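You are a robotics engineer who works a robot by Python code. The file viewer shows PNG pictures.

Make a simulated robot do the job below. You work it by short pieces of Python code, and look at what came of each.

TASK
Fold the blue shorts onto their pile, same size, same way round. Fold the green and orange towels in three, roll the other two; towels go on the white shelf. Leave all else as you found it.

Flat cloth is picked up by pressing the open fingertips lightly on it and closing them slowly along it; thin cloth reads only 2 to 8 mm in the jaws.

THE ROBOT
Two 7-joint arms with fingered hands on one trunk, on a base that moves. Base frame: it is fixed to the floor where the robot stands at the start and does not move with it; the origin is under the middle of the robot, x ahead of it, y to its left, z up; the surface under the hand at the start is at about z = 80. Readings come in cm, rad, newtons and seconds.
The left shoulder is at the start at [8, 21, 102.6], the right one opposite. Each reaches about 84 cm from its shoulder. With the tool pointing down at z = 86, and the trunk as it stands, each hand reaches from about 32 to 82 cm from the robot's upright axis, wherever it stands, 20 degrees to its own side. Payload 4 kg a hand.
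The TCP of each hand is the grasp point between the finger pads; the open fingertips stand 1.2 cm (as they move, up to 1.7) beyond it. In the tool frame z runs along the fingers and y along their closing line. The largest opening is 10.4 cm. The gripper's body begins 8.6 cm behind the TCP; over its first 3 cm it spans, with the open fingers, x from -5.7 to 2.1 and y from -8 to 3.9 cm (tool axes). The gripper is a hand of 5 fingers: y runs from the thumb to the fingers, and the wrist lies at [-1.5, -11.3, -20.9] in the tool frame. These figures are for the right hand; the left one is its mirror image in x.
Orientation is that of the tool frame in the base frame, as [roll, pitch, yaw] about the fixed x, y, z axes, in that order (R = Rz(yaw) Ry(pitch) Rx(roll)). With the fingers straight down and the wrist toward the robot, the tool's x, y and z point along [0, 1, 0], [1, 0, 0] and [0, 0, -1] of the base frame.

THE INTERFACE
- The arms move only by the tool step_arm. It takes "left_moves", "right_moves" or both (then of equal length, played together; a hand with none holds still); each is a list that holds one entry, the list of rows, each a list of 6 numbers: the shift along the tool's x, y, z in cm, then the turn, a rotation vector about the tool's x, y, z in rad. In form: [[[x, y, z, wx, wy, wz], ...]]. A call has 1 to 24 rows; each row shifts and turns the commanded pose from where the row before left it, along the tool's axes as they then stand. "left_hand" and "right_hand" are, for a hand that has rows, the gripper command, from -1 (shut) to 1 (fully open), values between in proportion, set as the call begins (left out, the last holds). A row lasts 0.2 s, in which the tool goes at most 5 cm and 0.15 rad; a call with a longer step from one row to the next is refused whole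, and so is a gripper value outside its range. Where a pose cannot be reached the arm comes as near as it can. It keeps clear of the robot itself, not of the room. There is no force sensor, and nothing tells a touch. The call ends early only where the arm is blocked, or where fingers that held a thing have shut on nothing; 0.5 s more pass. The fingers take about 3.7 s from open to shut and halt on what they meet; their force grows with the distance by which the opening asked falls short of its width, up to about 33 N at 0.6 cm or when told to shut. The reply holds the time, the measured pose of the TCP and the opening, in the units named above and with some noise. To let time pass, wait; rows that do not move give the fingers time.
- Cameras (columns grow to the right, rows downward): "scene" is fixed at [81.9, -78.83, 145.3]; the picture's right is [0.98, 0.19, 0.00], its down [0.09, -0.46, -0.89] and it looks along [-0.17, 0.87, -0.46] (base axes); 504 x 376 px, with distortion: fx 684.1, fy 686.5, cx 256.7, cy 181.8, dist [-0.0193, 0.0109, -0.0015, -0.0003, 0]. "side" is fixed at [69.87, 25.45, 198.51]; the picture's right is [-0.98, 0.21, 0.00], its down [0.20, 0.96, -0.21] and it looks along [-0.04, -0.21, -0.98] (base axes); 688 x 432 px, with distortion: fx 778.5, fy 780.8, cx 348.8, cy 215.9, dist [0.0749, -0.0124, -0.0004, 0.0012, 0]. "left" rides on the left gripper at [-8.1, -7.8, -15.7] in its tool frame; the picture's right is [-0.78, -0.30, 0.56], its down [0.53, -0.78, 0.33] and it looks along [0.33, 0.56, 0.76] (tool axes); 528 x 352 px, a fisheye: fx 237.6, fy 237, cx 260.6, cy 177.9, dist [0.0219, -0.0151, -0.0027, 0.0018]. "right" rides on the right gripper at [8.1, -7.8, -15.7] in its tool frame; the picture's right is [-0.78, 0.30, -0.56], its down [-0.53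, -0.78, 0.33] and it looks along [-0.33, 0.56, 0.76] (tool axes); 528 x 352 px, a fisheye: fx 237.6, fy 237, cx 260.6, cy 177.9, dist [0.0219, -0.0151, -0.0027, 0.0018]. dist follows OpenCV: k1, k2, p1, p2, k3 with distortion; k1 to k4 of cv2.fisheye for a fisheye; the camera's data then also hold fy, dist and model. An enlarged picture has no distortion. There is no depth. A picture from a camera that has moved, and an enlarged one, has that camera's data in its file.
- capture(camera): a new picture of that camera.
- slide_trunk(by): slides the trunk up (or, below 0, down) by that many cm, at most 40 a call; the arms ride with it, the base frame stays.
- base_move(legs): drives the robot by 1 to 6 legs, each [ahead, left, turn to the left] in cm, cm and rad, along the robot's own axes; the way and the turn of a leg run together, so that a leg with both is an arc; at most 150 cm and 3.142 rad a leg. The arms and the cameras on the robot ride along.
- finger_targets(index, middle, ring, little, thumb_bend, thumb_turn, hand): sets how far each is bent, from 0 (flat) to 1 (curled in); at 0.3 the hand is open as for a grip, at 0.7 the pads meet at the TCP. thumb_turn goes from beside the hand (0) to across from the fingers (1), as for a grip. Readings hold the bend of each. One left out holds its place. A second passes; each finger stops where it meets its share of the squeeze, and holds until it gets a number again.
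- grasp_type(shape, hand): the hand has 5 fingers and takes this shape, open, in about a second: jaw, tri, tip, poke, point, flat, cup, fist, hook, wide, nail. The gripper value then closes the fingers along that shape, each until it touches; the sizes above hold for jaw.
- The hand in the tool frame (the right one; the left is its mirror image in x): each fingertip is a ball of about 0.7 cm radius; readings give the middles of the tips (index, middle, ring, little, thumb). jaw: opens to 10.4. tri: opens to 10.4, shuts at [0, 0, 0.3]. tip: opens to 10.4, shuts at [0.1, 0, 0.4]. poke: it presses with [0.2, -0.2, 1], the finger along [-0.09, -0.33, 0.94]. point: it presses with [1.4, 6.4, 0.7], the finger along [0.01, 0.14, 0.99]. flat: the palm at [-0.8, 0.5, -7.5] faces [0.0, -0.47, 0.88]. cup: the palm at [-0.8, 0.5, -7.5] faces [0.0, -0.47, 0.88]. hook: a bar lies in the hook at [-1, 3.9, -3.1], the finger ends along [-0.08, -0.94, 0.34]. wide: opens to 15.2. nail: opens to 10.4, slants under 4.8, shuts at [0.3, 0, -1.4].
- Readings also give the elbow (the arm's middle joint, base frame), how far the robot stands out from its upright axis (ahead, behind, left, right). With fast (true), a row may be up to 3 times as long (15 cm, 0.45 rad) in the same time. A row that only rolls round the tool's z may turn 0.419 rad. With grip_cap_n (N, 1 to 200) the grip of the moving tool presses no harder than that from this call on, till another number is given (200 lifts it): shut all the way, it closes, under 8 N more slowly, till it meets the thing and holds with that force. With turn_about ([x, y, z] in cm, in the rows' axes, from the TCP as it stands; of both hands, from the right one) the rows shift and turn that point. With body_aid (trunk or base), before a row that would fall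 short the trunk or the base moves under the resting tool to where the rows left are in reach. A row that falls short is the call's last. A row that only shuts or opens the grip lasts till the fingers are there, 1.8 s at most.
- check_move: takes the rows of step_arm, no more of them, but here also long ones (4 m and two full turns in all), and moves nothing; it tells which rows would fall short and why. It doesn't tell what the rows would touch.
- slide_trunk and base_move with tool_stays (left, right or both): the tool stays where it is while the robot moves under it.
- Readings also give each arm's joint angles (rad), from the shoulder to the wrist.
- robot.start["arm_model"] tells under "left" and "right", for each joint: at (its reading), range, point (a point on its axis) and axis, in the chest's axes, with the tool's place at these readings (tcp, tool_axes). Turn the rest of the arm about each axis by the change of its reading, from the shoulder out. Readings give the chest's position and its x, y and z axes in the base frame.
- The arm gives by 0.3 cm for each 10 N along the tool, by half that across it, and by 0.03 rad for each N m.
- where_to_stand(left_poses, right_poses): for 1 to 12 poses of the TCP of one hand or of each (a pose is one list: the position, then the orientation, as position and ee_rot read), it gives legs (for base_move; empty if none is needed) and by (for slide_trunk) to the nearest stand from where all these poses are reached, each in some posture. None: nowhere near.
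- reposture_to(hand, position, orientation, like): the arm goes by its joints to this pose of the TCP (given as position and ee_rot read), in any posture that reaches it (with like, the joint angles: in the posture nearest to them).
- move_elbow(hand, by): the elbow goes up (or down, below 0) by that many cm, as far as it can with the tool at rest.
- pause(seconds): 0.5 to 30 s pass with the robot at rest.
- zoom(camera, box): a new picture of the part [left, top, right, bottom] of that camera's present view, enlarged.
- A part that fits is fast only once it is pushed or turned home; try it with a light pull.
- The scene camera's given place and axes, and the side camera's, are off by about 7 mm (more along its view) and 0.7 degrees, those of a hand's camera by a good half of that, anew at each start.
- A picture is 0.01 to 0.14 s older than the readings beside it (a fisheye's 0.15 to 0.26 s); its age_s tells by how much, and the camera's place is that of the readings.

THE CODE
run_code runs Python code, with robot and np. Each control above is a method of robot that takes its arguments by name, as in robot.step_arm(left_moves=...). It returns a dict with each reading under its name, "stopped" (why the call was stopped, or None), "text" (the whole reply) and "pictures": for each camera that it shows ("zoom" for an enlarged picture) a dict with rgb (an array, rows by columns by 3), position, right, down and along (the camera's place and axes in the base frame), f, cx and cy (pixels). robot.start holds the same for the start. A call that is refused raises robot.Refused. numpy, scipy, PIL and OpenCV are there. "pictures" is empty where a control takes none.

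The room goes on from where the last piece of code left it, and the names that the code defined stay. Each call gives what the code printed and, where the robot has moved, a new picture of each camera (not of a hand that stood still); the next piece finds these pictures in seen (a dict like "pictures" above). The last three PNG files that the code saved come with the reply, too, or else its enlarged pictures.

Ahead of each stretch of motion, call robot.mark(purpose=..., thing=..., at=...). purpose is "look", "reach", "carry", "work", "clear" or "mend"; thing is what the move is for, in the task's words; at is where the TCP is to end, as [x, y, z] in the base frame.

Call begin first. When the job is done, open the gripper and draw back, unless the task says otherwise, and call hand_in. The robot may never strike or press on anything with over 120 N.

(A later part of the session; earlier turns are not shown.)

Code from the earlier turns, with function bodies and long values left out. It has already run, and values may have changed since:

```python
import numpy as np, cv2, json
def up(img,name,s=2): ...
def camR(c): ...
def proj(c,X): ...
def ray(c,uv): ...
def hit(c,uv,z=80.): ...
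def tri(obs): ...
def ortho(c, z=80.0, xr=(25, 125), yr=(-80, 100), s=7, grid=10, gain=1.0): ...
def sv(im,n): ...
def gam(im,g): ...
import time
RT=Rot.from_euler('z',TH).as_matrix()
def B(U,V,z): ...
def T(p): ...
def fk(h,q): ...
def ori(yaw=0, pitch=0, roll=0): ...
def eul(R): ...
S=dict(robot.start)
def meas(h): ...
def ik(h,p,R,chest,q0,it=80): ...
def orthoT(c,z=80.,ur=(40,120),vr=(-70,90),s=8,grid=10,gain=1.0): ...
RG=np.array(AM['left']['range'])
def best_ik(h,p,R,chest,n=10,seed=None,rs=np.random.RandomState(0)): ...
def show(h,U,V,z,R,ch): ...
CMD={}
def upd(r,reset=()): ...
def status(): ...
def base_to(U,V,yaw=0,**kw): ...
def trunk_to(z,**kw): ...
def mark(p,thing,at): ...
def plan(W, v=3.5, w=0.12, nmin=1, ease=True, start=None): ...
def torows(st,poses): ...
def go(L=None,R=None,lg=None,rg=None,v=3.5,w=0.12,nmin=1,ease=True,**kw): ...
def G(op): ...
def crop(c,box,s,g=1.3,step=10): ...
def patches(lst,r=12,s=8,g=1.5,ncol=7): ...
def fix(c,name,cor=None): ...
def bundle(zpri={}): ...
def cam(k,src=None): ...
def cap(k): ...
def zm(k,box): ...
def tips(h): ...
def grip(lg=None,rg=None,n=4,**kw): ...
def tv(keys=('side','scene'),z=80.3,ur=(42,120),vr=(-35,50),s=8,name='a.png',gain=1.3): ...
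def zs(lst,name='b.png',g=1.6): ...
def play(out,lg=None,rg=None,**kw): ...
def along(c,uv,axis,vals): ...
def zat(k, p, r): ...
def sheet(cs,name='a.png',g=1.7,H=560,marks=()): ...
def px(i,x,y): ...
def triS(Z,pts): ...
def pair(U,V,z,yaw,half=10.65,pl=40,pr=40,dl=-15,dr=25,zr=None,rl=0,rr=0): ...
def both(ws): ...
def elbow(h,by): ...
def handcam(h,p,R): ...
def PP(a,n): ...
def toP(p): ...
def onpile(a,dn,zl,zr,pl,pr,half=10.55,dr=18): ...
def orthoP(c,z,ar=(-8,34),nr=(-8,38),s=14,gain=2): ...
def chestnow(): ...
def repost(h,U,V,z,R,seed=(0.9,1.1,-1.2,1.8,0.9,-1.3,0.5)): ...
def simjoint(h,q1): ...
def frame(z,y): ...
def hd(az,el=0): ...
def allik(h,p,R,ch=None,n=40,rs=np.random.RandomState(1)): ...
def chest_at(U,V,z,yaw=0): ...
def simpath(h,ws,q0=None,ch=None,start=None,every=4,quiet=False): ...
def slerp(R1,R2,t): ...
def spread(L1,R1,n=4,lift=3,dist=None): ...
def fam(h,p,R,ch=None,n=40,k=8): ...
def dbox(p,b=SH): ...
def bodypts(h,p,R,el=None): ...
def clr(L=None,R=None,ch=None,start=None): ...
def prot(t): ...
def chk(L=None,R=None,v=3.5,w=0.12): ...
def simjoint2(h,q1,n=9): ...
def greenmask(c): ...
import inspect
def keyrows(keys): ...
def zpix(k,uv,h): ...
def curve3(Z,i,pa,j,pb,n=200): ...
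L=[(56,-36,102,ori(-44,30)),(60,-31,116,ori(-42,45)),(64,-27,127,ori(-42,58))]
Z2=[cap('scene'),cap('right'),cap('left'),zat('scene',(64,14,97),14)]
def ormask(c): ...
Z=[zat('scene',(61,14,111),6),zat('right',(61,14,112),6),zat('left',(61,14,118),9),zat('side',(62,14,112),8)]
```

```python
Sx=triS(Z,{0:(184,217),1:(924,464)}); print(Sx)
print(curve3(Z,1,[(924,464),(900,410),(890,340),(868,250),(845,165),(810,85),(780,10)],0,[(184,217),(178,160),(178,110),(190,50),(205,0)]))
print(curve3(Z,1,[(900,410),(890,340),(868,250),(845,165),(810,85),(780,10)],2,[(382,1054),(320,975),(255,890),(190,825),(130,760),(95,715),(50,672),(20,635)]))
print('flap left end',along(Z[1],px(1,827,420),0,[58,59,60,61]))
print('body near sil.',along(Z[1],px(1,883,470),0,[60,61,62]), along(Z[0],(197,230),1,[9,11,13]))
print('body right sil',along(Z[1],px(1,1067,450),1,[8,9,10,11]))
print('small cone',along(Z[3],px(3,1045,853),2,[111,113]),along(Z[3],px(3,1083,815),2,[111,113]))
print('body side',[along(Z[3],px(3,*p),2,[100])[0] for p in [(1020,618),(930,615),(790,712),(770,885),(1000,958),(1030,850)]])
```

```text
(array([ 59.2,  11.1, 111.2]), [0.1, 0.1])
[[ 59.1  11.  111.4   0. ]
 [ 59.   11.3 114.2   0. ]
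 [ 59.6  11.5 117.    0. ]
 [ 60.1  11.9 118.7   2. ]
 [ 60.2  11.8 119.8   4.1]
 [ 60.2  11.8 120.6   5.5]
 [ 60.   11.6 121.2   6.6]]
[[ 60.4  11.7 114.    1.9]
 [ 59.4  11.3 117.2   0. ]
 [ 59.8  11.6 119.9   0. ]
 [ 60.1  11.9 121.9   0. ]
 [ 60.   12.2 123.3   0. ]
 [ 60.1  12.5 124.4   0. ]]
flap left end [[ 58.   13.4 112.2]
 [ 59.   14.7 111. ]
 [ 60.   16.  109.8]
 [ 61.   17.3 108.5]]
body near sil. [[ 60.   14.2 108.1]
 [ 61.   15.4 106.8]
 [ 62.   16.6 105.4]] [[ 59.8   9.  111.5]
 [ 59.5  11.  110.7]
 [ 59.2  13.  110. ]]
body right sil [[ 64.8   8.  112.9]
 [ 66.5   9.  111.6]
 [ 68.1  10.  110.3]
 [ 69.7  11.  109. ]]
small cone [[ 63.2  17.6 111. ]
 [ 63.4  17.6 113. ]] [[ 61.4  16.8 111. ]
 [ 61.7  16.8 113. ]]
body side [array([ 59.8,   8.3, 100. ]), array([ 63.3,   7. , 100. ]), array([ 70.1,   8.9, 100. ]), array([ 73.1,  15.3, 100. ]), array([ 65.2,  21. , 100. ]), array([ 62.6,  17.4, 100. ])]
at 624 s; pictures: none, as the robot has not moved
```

```python
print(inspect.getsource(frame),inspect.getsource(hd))
def side_R(az,el=0,h='right'):
    # hand held sideways, index on top; fingers point at azimuth az, elevation el
    s=1 if h=='right' else -1
    return frame(hd(az,el),hd(az-90*s,0))
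Rr=side_R(55,0); print((RT.T@Rr).round(2))
R=[(55,-5,119,slerp(CMD['right'][1],Rr,0.55)),(56.3,7.5,122.5,Rr)]
print(simpath('right',R+[(58.5,14,122.5,Rr),(57.8,13.6,114.5,side_R(62,0))],every=2)[1:]); print(chk(R=R))
```

```text
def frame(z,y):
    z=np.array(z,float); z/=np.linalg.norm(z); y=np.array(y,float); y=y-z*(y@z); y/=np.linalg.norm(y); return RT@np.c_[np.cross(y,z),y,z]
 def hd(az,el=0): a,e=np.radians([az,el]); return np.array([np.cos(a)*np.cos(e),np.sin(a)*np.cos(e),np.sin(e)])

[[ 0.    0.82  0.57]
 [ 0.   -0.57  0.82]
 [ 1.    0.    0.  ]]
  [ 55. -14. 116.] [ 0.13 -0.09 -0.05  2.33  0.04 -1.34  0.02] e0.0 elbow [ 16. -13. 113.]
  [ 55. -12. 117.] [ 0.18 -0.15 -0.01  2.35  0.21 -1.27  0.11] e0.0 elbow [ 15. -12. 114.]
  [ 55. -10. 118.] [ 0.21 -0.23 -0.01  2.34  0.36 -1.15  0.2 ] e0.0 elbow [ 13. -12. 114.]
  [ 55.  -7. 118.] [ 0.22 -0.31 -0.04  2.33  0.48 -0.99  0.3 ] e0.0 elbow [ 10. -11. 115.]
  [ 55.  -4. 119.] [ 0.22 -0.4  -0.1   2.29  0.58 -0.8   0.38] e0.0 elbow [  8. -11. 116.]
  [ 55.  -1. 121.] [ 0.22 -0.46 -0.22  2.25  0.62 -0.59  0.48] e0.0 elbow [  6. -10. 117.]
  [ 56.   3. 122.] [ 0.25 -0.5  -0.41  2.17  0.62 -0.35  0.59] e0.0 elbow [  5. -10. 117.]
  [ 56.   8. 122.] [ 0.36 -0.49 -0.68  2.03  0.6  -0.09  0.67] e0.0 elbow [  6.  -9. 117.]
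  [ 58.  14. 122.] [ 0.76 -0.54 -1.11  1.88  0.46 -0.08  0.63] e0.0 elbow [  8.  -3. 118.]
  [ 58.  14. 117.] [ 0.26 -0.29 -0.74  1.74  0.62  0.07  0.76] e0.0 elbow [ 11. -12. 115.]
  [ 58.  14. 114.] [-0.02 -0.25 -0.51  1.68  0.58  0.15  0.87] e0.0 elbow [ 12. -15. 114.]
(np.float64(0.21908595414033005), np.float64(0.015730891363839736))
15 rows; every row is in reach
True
at 624 s; pictures: scene, side
```

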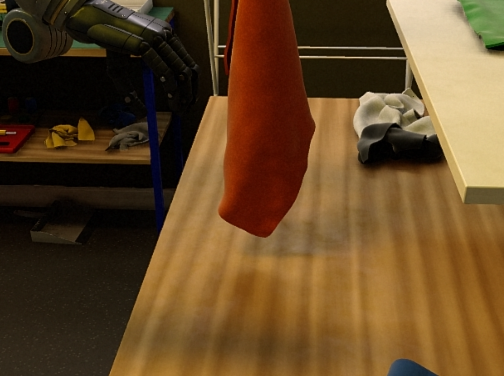

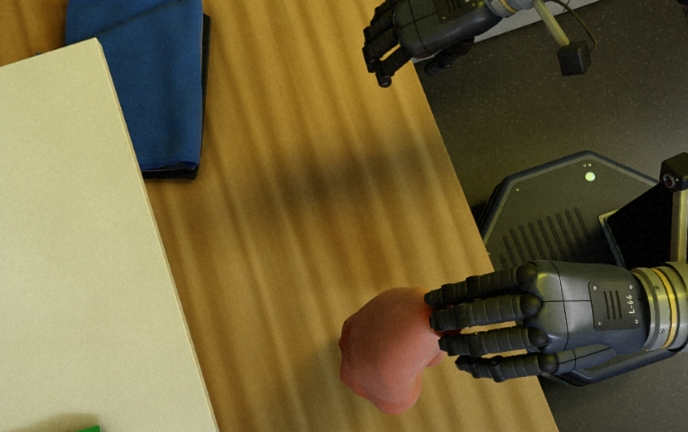

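```python
mark('reach','orange towel',(57.8,13.6,114.3))
go(R=R,rg=G(3.6))
status(); print(tips('right'))
Z=[zat('right',(60,12,121),9),zat('left',(60,12,123),9),zat('scene',(60,10,118),9),zat('side',(60,11,120),8)]
sheet(Z,'a.png',g=1.9)
```

```text
t=627.5 base U,V=12.8,7.6 yaw 0.0 chest z 143.0
left T [ 63.29  13.09 137.94] cmd-err [ 0.06 -0.1   0.  ] rot err 0.002 open 0.0 q [-0.78  0.28  0.41  2.28 -0.16 -0.87 -0.02] elbow [ 25.  24. 114.]
right T [ 56.37   7.41 122.5 ] cmd-err [ 0.07 -0.09  0.  ] rot err 0.003 open 3.64 q [ 0.3  -0.5  -0.62  2.04  0.67 -0.09  0.62] elbow [  6. -10. 117.]
[[ 58.67   6.23 123.06]
 [ 58.63   6.27 121.34]
 [ 58.53   5.93 119.85]
 [ 58.04   4.79 118.18]
 [ 54.44   9.14 122.53]]
at 628 s; pictures: scene, right, side, a.png
```

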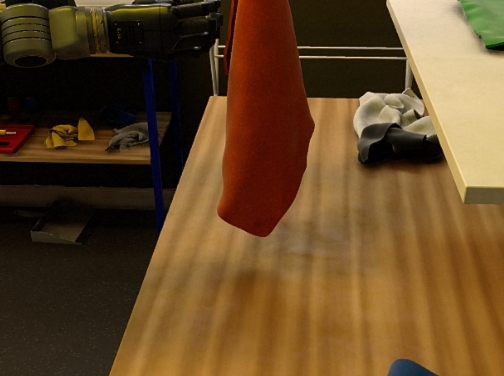

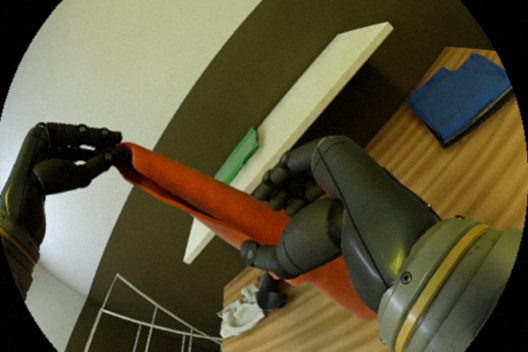

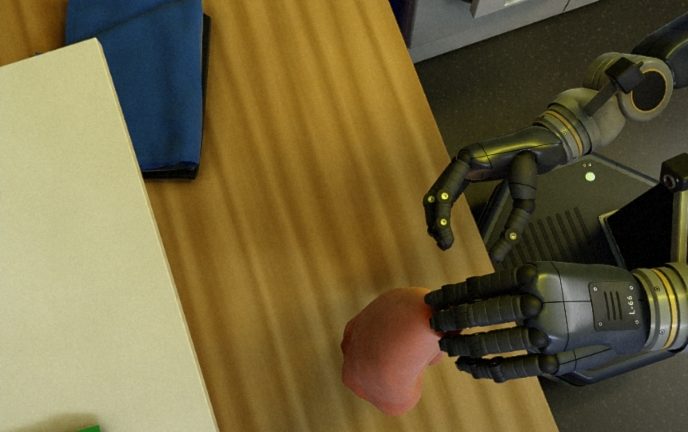

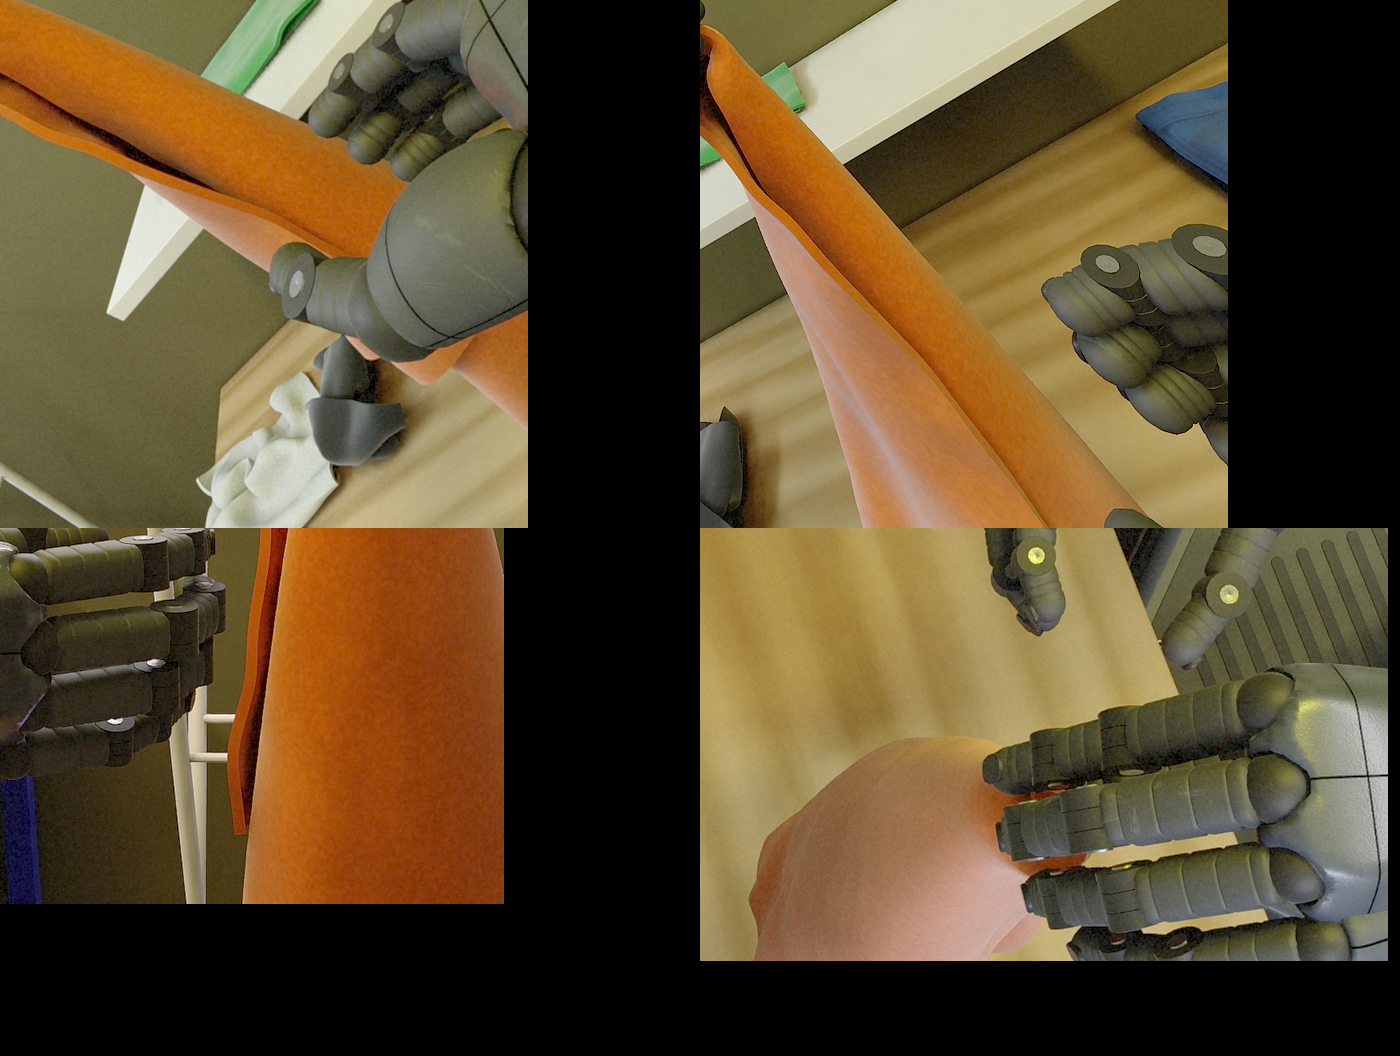

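```python
e2L=[(702,118),(730,160),(750,193),(790,228),(850,290),(920,358),(985,445),(1045,526)]
print(curve3(Z,0,[(2,110),(50,130),(100,152),(160,180),(215,200),(290,231)],1,e2L))
e2R=[(2,110),(50,130),(100,152),(160,180),(215,200),(290,231),(360,268)]
print(curve3(Z,2,[(266,530),(260,590),(253,640),(240,710)],0,e2R))
for p in [(287,530),(281,590),(272,640),(262,710)]: print('lobe sil scene',along(Z[2],px(2,*p),1,[11,12.5]).tolist())
for p in [(50,97),(100,128),(160,162),(210,186)]: print('lobe sil right',along(Z[0],p,0,[61,62]).tolist())
for p in [(50,12),(150,56),(250,100)]: print('lobe right sil',along(Z[0],p,0,[63,64]).tolist())
print(T(Z[0]['position']))
```

```text
[[ 61.9  14.6 132.1   0. ]
 [ 62.4  14.7 130.2   0. ]
 [ 62.   14.2 128.2   0. ]
 [ 60.7  13.1 125.9   0. ]
 [ 60.5  12.5 123.7   0. ]
 [ 60.1  11.8 120.6   0. ]]
[[ 60.2  12.1 122.2   0. ]
 [ 60.   11.7 120.1   0. ]
 [ 59.8  11.5 118.4   0. ]
 [ 59.6  11.3 116.5   1.6]]
lobe sil scene [[61.1, 11.0, 122.5], [61.0, 12.5, 122.1]]
lobe sil scene [[60.9, 11.0, 120.3], [60.7, 12.5, 119.9]]
lobe sil scene [[60.5, 11.0, 118.5], [60.3, 12.5, 118.1]]
lobe sil scene [[60.1, 11.0, 115.9], [59.9, 12.5, 115.5]]
lobe sil right [[61.0, 12.5, 130.9], [62.0, 13.1, 130.9]]
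lobe sil right [[61.0, 12.6, 128.8], [62.0, 13.2, 128.7]]
lobe sil right [[61.0, 12.6, 126.3], [62.0, 13.2, 126.0]]
lobe sil right [[61.0, 12.4, 124.1], [62.0, 13.1, 123.8]]
lobe right sil [[63.0, 10.6, 132.6], [64.0, 11.1, 132.7]]
lobe right sil [[63.0, 10.0, 128.7], [64.0, 10.4, 128.6]]
lobe right sil [[63.0, 9.3, 124.5], [64.0, 9.7, 124.2]]
[ 40.56  -1.15 130.88]
at 628 s; pictures: none, as the robot has not moved
```

```python
def tcp_for_tip(h,tip,Rm,i=0):
    loc=np.array(S[h+'_fingertips'][i]); return tuple(np.array(tip)-RT.T@Rm@loc)
Rr=side_R(47,0)
R=[(*tcp_for_tip('right',(60.3,9,126),side_R(51)),side_R(51)),(*tcp_for_tip('right',(61.8,12.3,127),Rr),Rr)]
print(np.round([r[:3] for r in R],1))
if chk(R=R): go(R=R,nmin=7)
time.sleep(1.0)
status(); print(tips('right'))
Z=[zat('right',(61,13,125),7),zat('left',(61,13,125),7),zat('scene',(60,10,118),9),cap('right')]
sheet(Z,'a.png',g=1.9)
```

```text
[[ 58.1  10.3 125.4]
 [ 59.7  13.8 126.4]]
4 rows; every row is in reach
t=631.5 base U,V=12.8,7.6 yaw 0.0 chest z 143.1
left T [ 63.27  13.13 137.94] cmd-err [ 0.04 -0.07  0.  ] rot err 0.001 open 0.0 q [-0.78  0.28  0.41  2.28 -0.16 -0.87 -0.02] elbow [ 25.  24. 114.]
right T [ 59.76  13.69 126.51] cmd-err [ 0.07 -0.1   0.06] rot err 0.002 open 3.64 q [ 0.69 -0.21 -1.42  1.93 -1.26 -0.58  2.53] elbow [ 15. -11. 114.]
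[[ 61.87  12.2  127.06]
 [ 61.83  12.24 125.34]
 [ 61.68  11.92 123.85]
 [ 61.03  10.86 122.19]
 [ 58.09  15.67 126.54]]
at 634 s; pictures: scene, right, side, a.png
```

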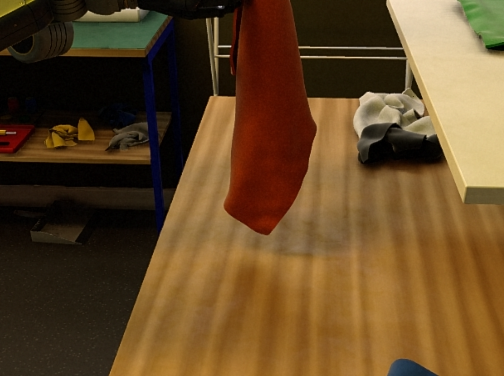

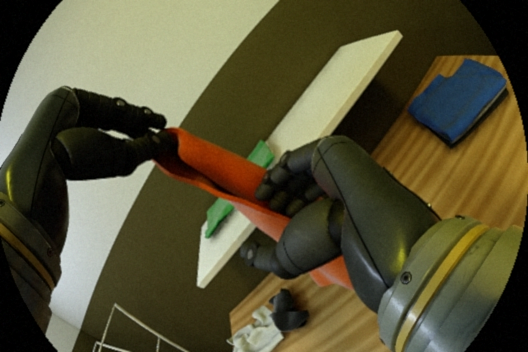

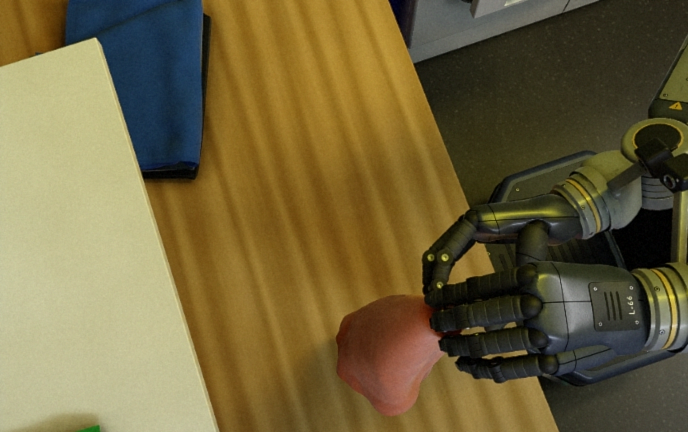

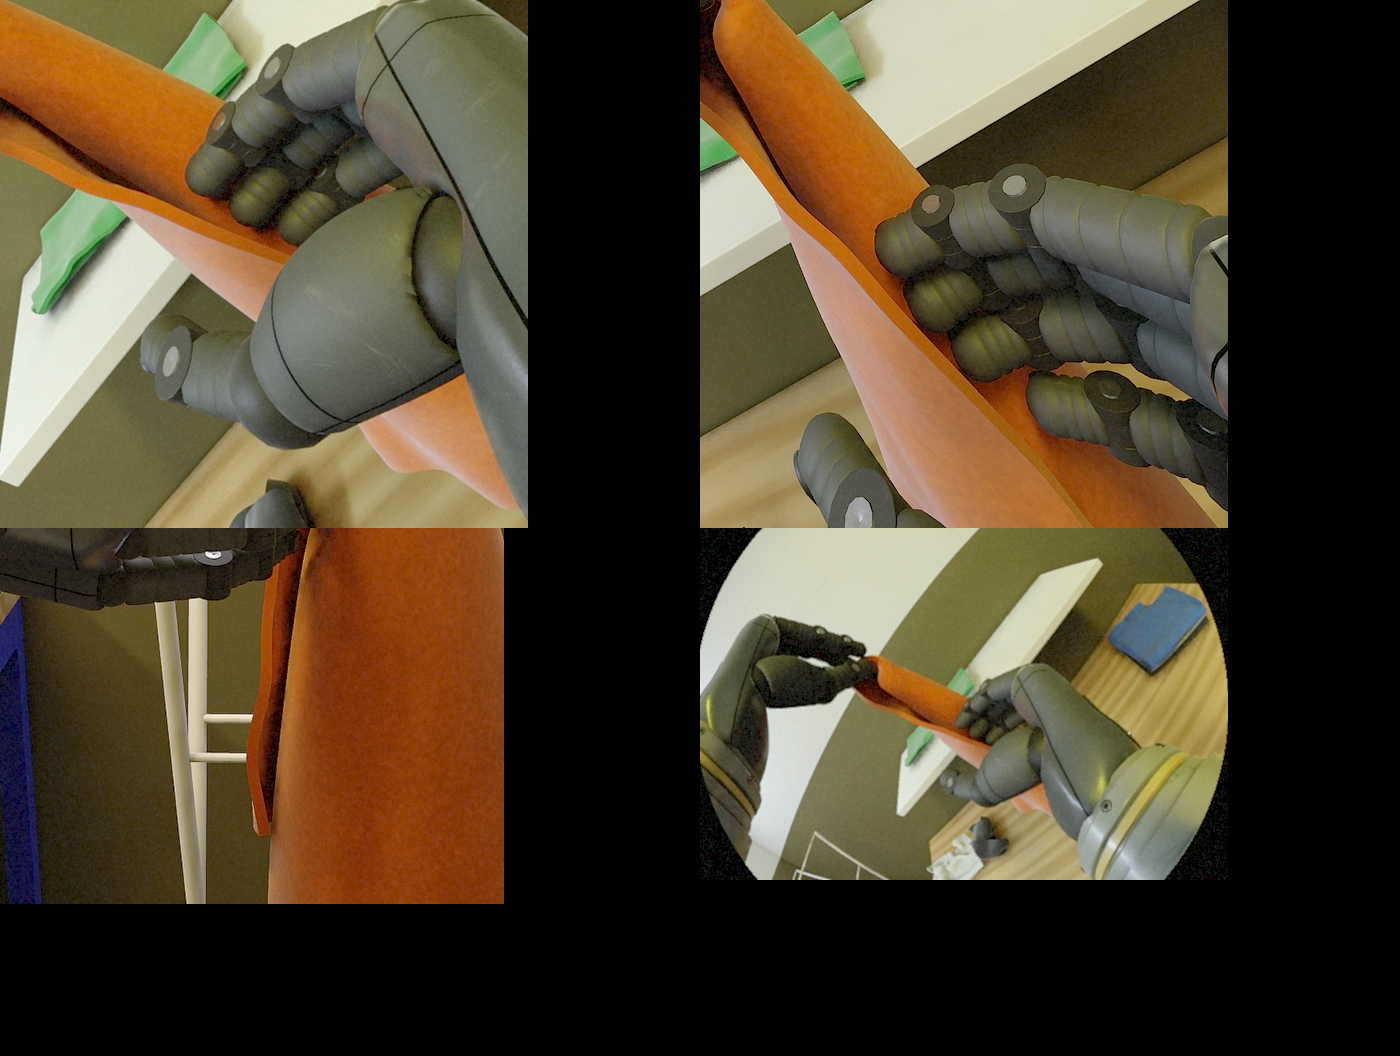

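```python
print(RG)
Rr=side_R(50,0)
R=[(*tcp_for_tip('right',(63.0,13.2,127),Rr),Rr),(*tcp_for_tip('right',(63.4,16.2,126.6),Rr),Rr)]
if chk(R=R): go(R=R,nmin=6)
time.sleep(1.0)
status(); print(tips('right'))
Z=[zat('right',(62,15,125),7),zat('left',(62,15,125),7),zat('scene',(61,12,118),9),zat('side',(62,14,124),8)]
sheet(Z,'a.png',g=1.9)
```

```text
[[-1.87  1.87]
 [-1.15  2.16]
 [-2.57  2.57]
 [ 0.03  2.57]
 [-2.86  2.86]
 [-2.01  2.01]
 [-3.    3.  ]]
3 rows; every row is in reach
t=639.1 base U,V=12.8,7.6 yaw 0.0 chest z 143.0
left T [ 63.31  13.16 137.93] cmd-err [ 0.08 -0.03 -0.01] rot err 0.001 open 0.0 q [-0.78  0.28  0.41  2.28 -0.16 -0.87 -0.02] elbow [ 25.  24. 114.]
right T [ 61.35  17.44 126.03] cmd-err [ 0.14 -0.14 -0.02] rot err 0.002 open 3.64 q [ 1.08 -0.3  -1.76  1.82 -1.25 -0.47  2.46] elbow [ 15.  -7. 114.]
[[ 63.54  16.06 126.58]
 [ 63.5   16.11 124.86]
 [ 63.36  15.78 123.37]
 [ 62.76  14.69 121.7 ]
 [ 59.58  19.32 126.06]]
at 642 s; pictures: scene, right, side, a.png
```

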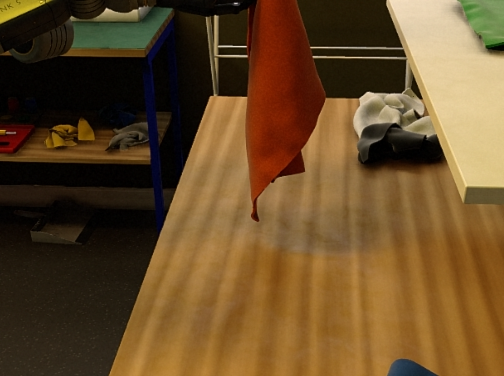

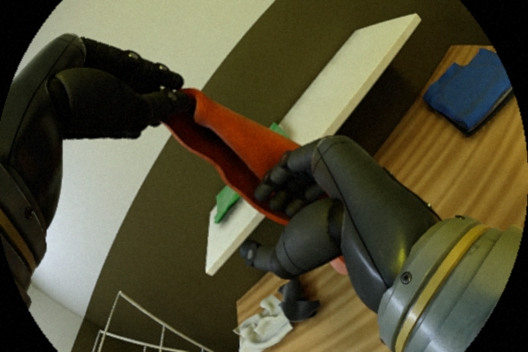

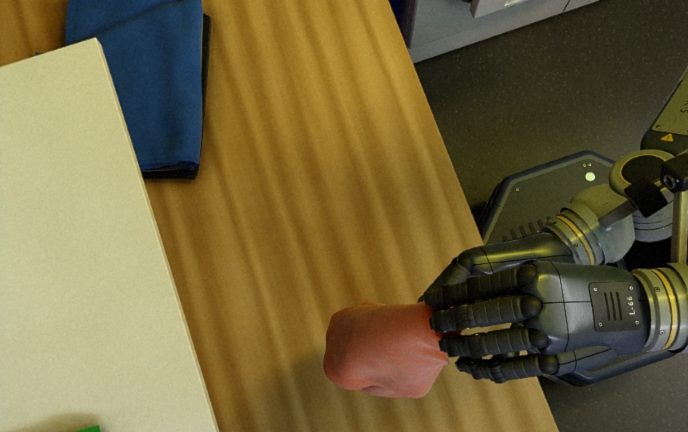

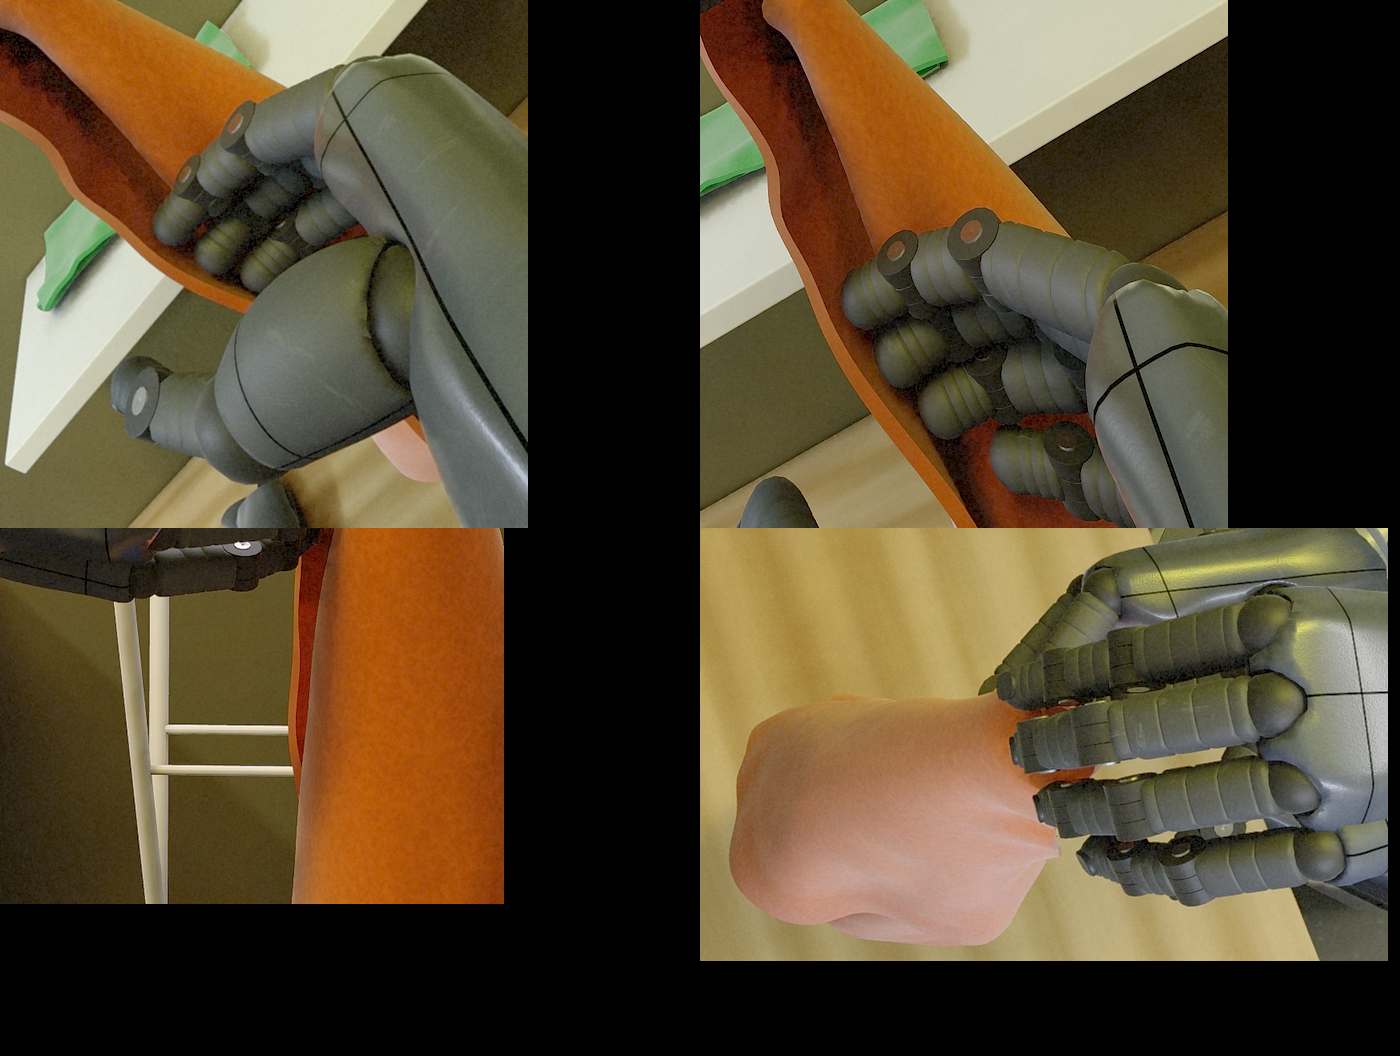

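```python
R1=side_R(42,0); R2=side_R(36,0)
R=[(*tcp_for_tip('right',(64.6,16.6,123.5),R1),R1),(*tcp_for_tip('right',(64.8,16.4,117),R2),R2)]
print(simpath('right',R,every=1)[1:])
if chk(R=R): go(R=R,nmin=8)
time.sleep(1.5)
status(); print(tips('right'))
Z=[zat('right',(62,16,115),7),zat('left',(62,16,119),8),zat('scene',(61,14,114),9),zat('side',(62,16,116),8)]
sheet(Z,'a.png',g=1.9)
```

```text
[ 62.  18. 125.] [ 1.12 -0.36 -1.77  1.74 -1.43 -0.46  2.59] e0.0 elbow [ 15.  -5. 115.]
  [ 63.  18. 123.] [ 1.17 -0.41 -1.82  1.63 -1.71 -0.53  2.84] e0.0 elbow [ 15.  -4. 115.]
  [ 63.  18. 120.] [ 1.24 -0.35 -1.94  1.52 -1.79 -0.66  2.98] e0.5 elbow [ 16.  -5. 115.]
  [ 63.  18. 118.] [ 1.43 -0.27 -2.23  1.43 -1.76 -0.81  2.98] e2.5 elbow [ 19.  -7. 114.]
  [ 63.  18. 116.] [ 1.58 -0.24 -2.44  1.37 -1.73 -0.89  2.98] e3.6 elbow [ 20.  -8. 114.]
(np.float64(0.020000000000000018), np.float64(3.609193293472589))
5 rows; right hand would fall short: row 4, 5 (row 4: joint 7 at its end (1 is at the shoulder); short by 2.0 cm and 0.035 rad; another posture of the arm reaches the last pose; with body_aid the robot looks for a place from which the rows are in reach)
t=639.1 base U,V=12.8,7.6 yaw 0.0 chest z 143.0
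left T [ 63.31  13.16 137.93] cmd-err [ 0.08 -0.03 -0.01] rot err 0.001 open 0.0 q [-0.78  0.28  0.41  2.28 -0.16 -0.87 -0.02] elbow [ 25.  24. 114.]
right T [ 61.35  17.44 126.03] cmd-err [ 0.14 -0.14 -0.02] rot err 0.002 open 3.64 q [ 1.08 -0.3  -1.76  1.82 -1.25 -0.47  2.46] elbow [ 15.  -7. 114.]
[[ 63.54  16.06 126.58]
 [ 63.5   16.11 124.86]
 [ 63.36  15.78 123.37]
 [ 62.76  14.69 121.7 ]
 [ 59.58  19.32 126.06]]
at 642 s; pictures: scene, side, a.png
```

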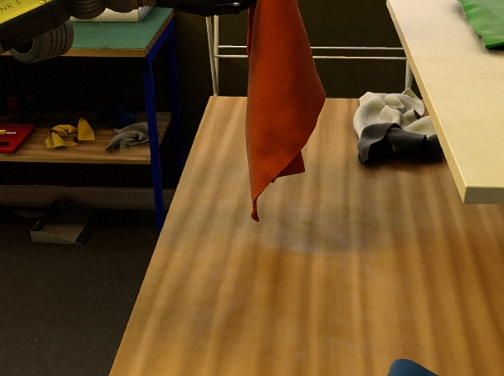

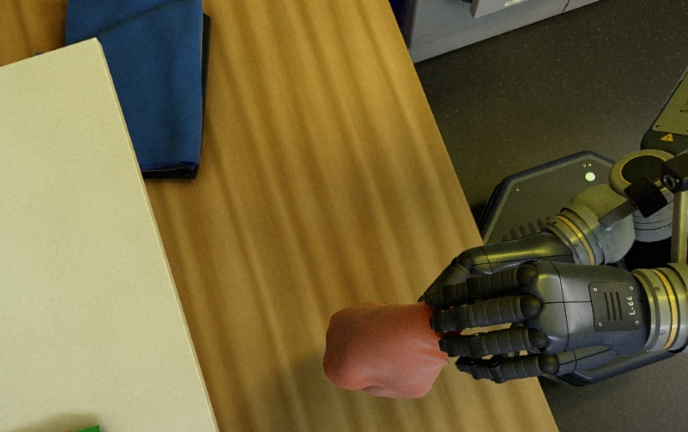

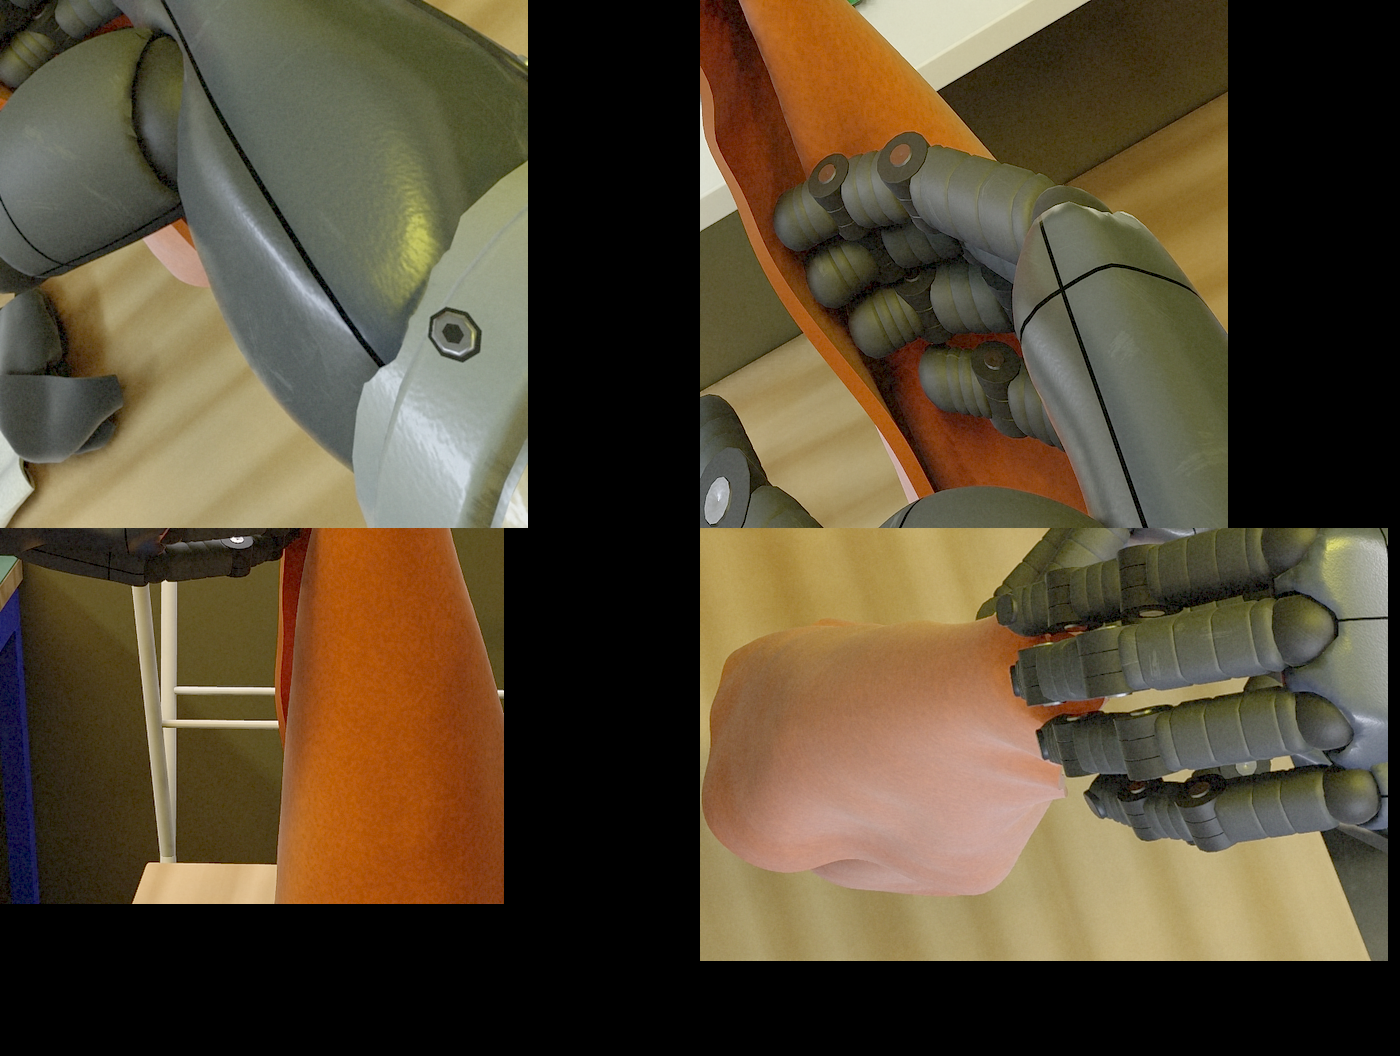

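```python
R1=side_R(44,-5); R2=side_R(42,-8)
R=[(*tcp_for_tip('right',(64.6,16.6,126.2),R1),R1),(*tcp_for_tip('right',(64.6,16.0,125.3),R2),R2)]
L=[(63.3,13.1,140.5,ori(-14,60)),(63.3,13.1,147.0,ori(-14,64))]
print(simpath('right',R,every=1)[1:]); print(simpath('left',L,every=1)[1:])
if chk(L=L,R=R): go(L=L,R=R,nmin=8)
time.sleep(1.5)
status(); print(tips('right'))
Z=[zat('right',(62,16,124),7),zat('left',(62,16,127),9),zat('scene',(61,14,118),9),zat('side',(62,16,124),8)]
sheet(Z,'a.png',g=1.9)
```

```text
[ 62.  18. 126.] [ 1.14 -0.36 -1.8   1.78 -1.28 -0.47  2.42] e0.0 elbow [ 15.  -5. 115.]
  [ 62.  18. 126.] [ 1.2  -0.44 -1.83  1.76 -1.33 -0.51  2.38] e0.0 elbow [ 15.  -3. 116.]
  [ 63.  18. 125.] [ 1.21 -0.48 -1.85  1.74 -1.37 -0.56  2.34] e0.0 elbow [ 15.  -1. 116.]
  [ 63.  18. 125.] [ 1.2  -0.49 -1.84  1.74 -1.37 -0.59  2.33] e0.0 elbow [ 14.  -1. 116.]
(np.float64(0.5812954836214845), np.float64(0.014034159552046508))
  [ 63.  13. 139.] [-0.77  0.32  0.41  2.28 -0.15 -0.89 -0.04] e0.0 elbow [ 26.  23. 114.]
  [ 63.  13. 141.] [-0.76  0.39  0.39  2.29 -0.16 -0.93 -0.07] e0.0 elbow [ 28.  21. 115.]
  [ 63.  13. 144.] [-0.75  0.48  0.38  2.29 -0.16 -0.99 -0.11] e0.0 elbow [ 29.  20. 116.]
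  [ 63.  13. 146.] [-0.73  0.56  0.36  2.28 -0.16 -1.03 -0.14] e0.0 elbow [ 31.  19. 117.]
  [ 63.  13. 147.] [-0.73  0.6   0.36  2.28 -0.16 -1.06 -0.15] e0.0 elbow [ 32.  18. 117.]
(np.float64(0.2786318814776174), np.float64(0.003885025866499423))
5 rows; every row is in reach
t=644.1 base U,V=12.8,7.6 yaw 0.0 chest z 143.0
left T [ 63.32  13.08 147.04] cmd-err [ 0.02 -0.02  0.04] rot err 0.002 open 0.0 q [-0.72  0.6   0.34  2.28 -0.18 -1.07 -0.14] elbow [ 32.  18. 117.]
right T [ 62.63  17.52 124.74] cmd-err [ 0.06 -0.1  -0.06] rot err 0.002 open 3.64 q [ 1.19 -0.48 -1.82  1.75 -1.37 -0.58  2.33] elbow [ 14.  -1. 116.]
[[ 64.66  15.9  125.24]
 [ 64.45  15.8  123.53]
 [ 64.12  15.35 122.1 ]
 [ 63.22  14.2  120.63]
 [ 61.13  19.63 124.73]]
at 648 s; pictures: scene, right, left, side, a.png
```

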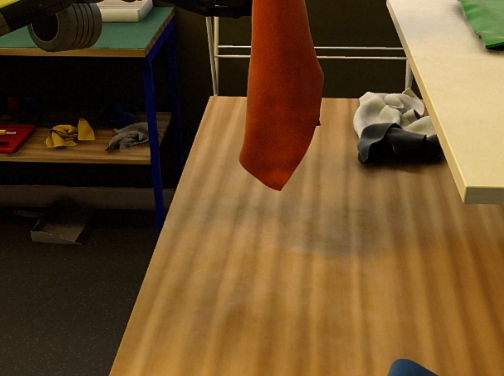

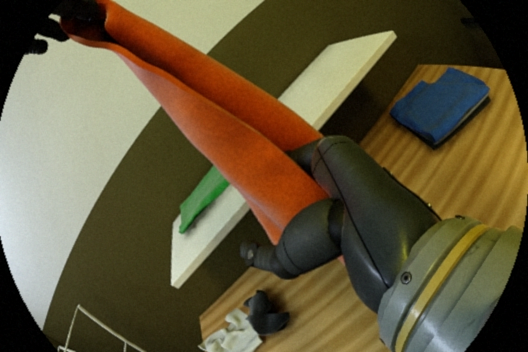

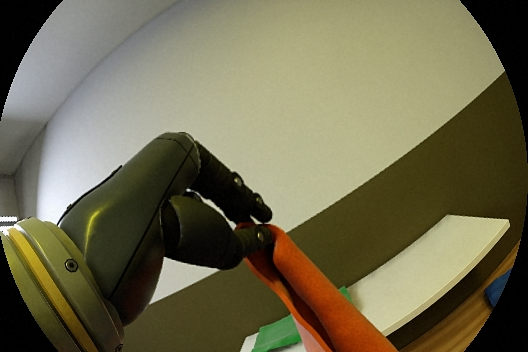

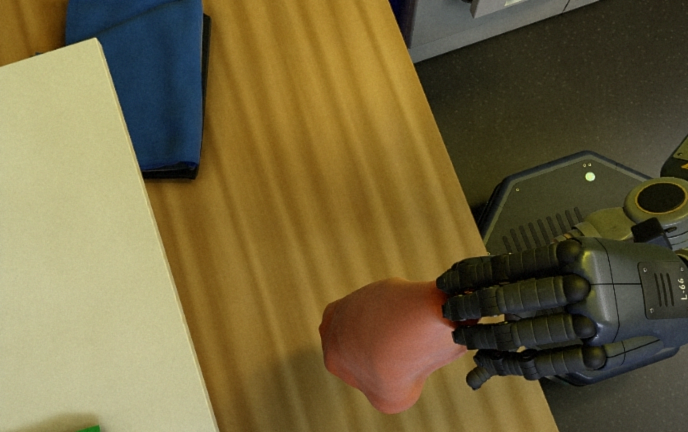

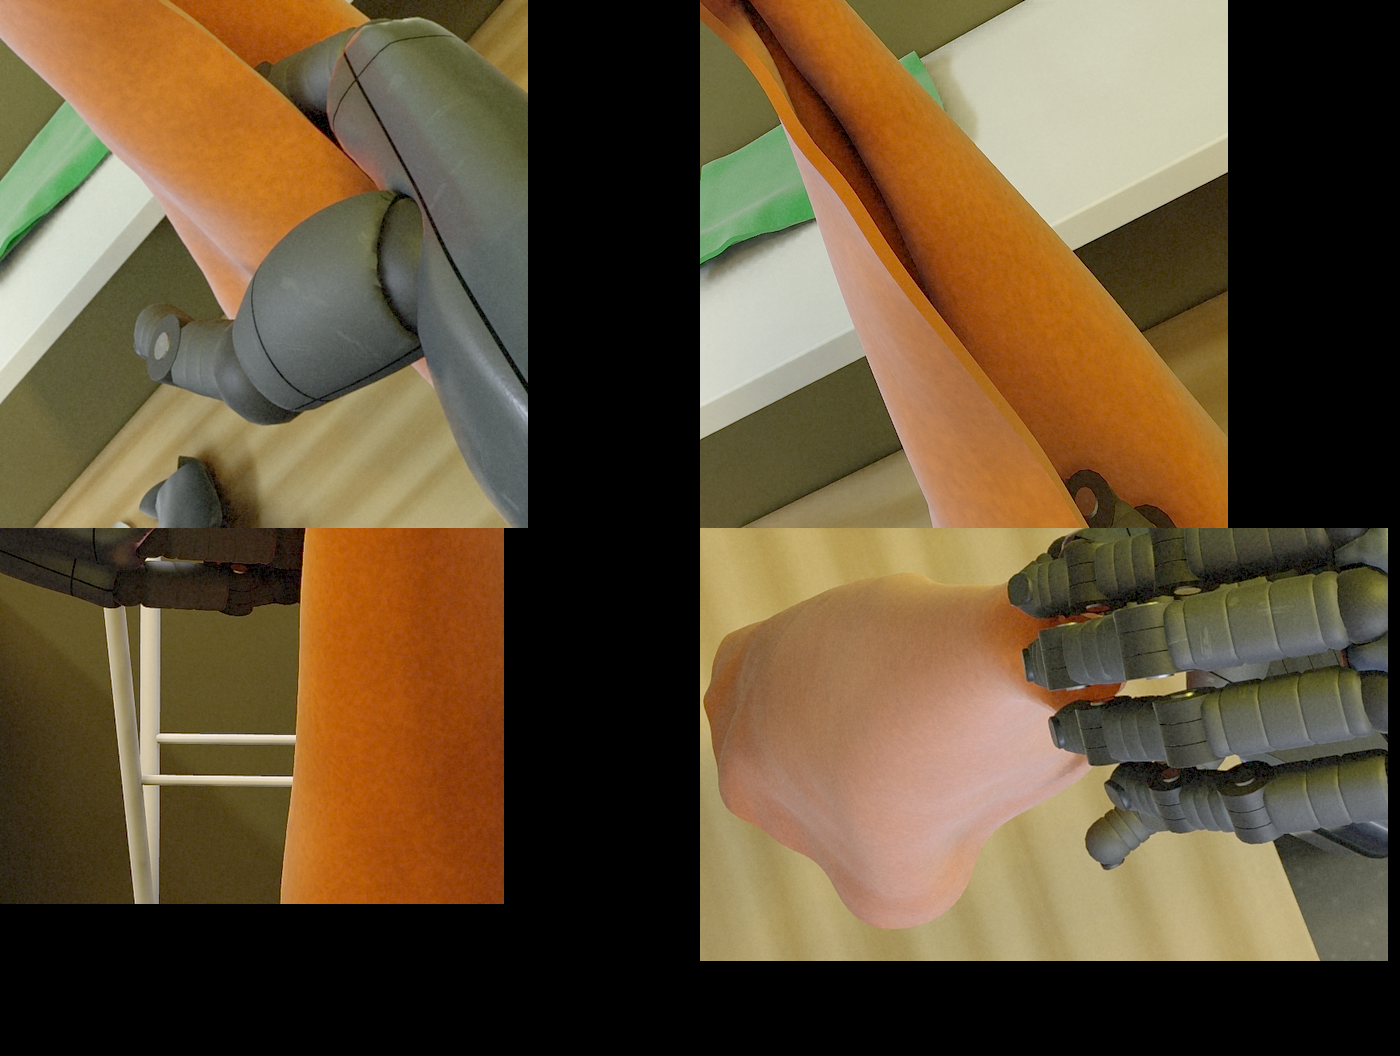

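```python
R2=side_R(58,-12)
R=[(59.9,14.8,124.2,R2)]; L=[(63.3,13.1,148.0,ori(-14,64))]
print(simpath('right',R,every=1)[1:])
if chk(L=L,R=R): go(L=L,R=R,nmin=5)
time.sleep(1.5)
status(); print(tips('right'))
Z=[zat('right',(60,14,124),7),zat('left',(60,14,127),9),zat('scene',(60,14,119),7),cap('right')]
sheet(Z,'a.png',g=1.9)
```

```text
[ 62.  17. 125.] [ 1.16 -0.45 -1.8   1.79 -1.23 -0.57  2.21] e0.0 elbow [ 14.  -3. 116.]
  [ 61.  16. 125.] [ 1.1  -0.32 -1.76  1.88 -0.95 -0.59  2.04] e0.0 elbow [ 15.  -6. 114.]
  [ 60.  15. 124.] [ 1.03 -0.15 -1.73  1.96 -0.71 -0.64  1.96] e0.0 elbow [ 17. -11. 113.]
  [ 60.  15. 124.] [ 0.97 -0.   -1.7   1.99 -0.61 -0.7   2.01] e0.0 elbow [ 20. -15. 113.]
(np.float64(0.5757025635942012), np.float64(0.01373533517470988))
4 rows; every row is in reach
t=649.5 base U,V=12.8,7.6 yaw 0.0 chest z 143.1
left T [ 63.37  13.01 147.95] cmd-err [ 0.07 -0.09 -0.05] rot err 0.002 open 0.0 q [-0.72  0.65  0.33  2.28 -0.18 -1.1  -0.15] elbow [ 33.  17. 118.]
right T [ 60.06  14.69 124.15] cmd-err [ 0.16 -0.11 -0.05] rot err 0.005 open 3.64 q [ 0.96  0.06 -1.74  1.99 -0.64 -0.72  2.09] elbow [ 21. -16. 113.]
[[ 62.47  13.71 124.62]
 [ 62.24  13.46 122.93]
 [ 61.99  12.86 121.54]
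 [ 61.39  11.43 120.17]
 [ 58.05  16.31 124.12]]
at 653 s; pictures: scene, right, left, side, a.png
```

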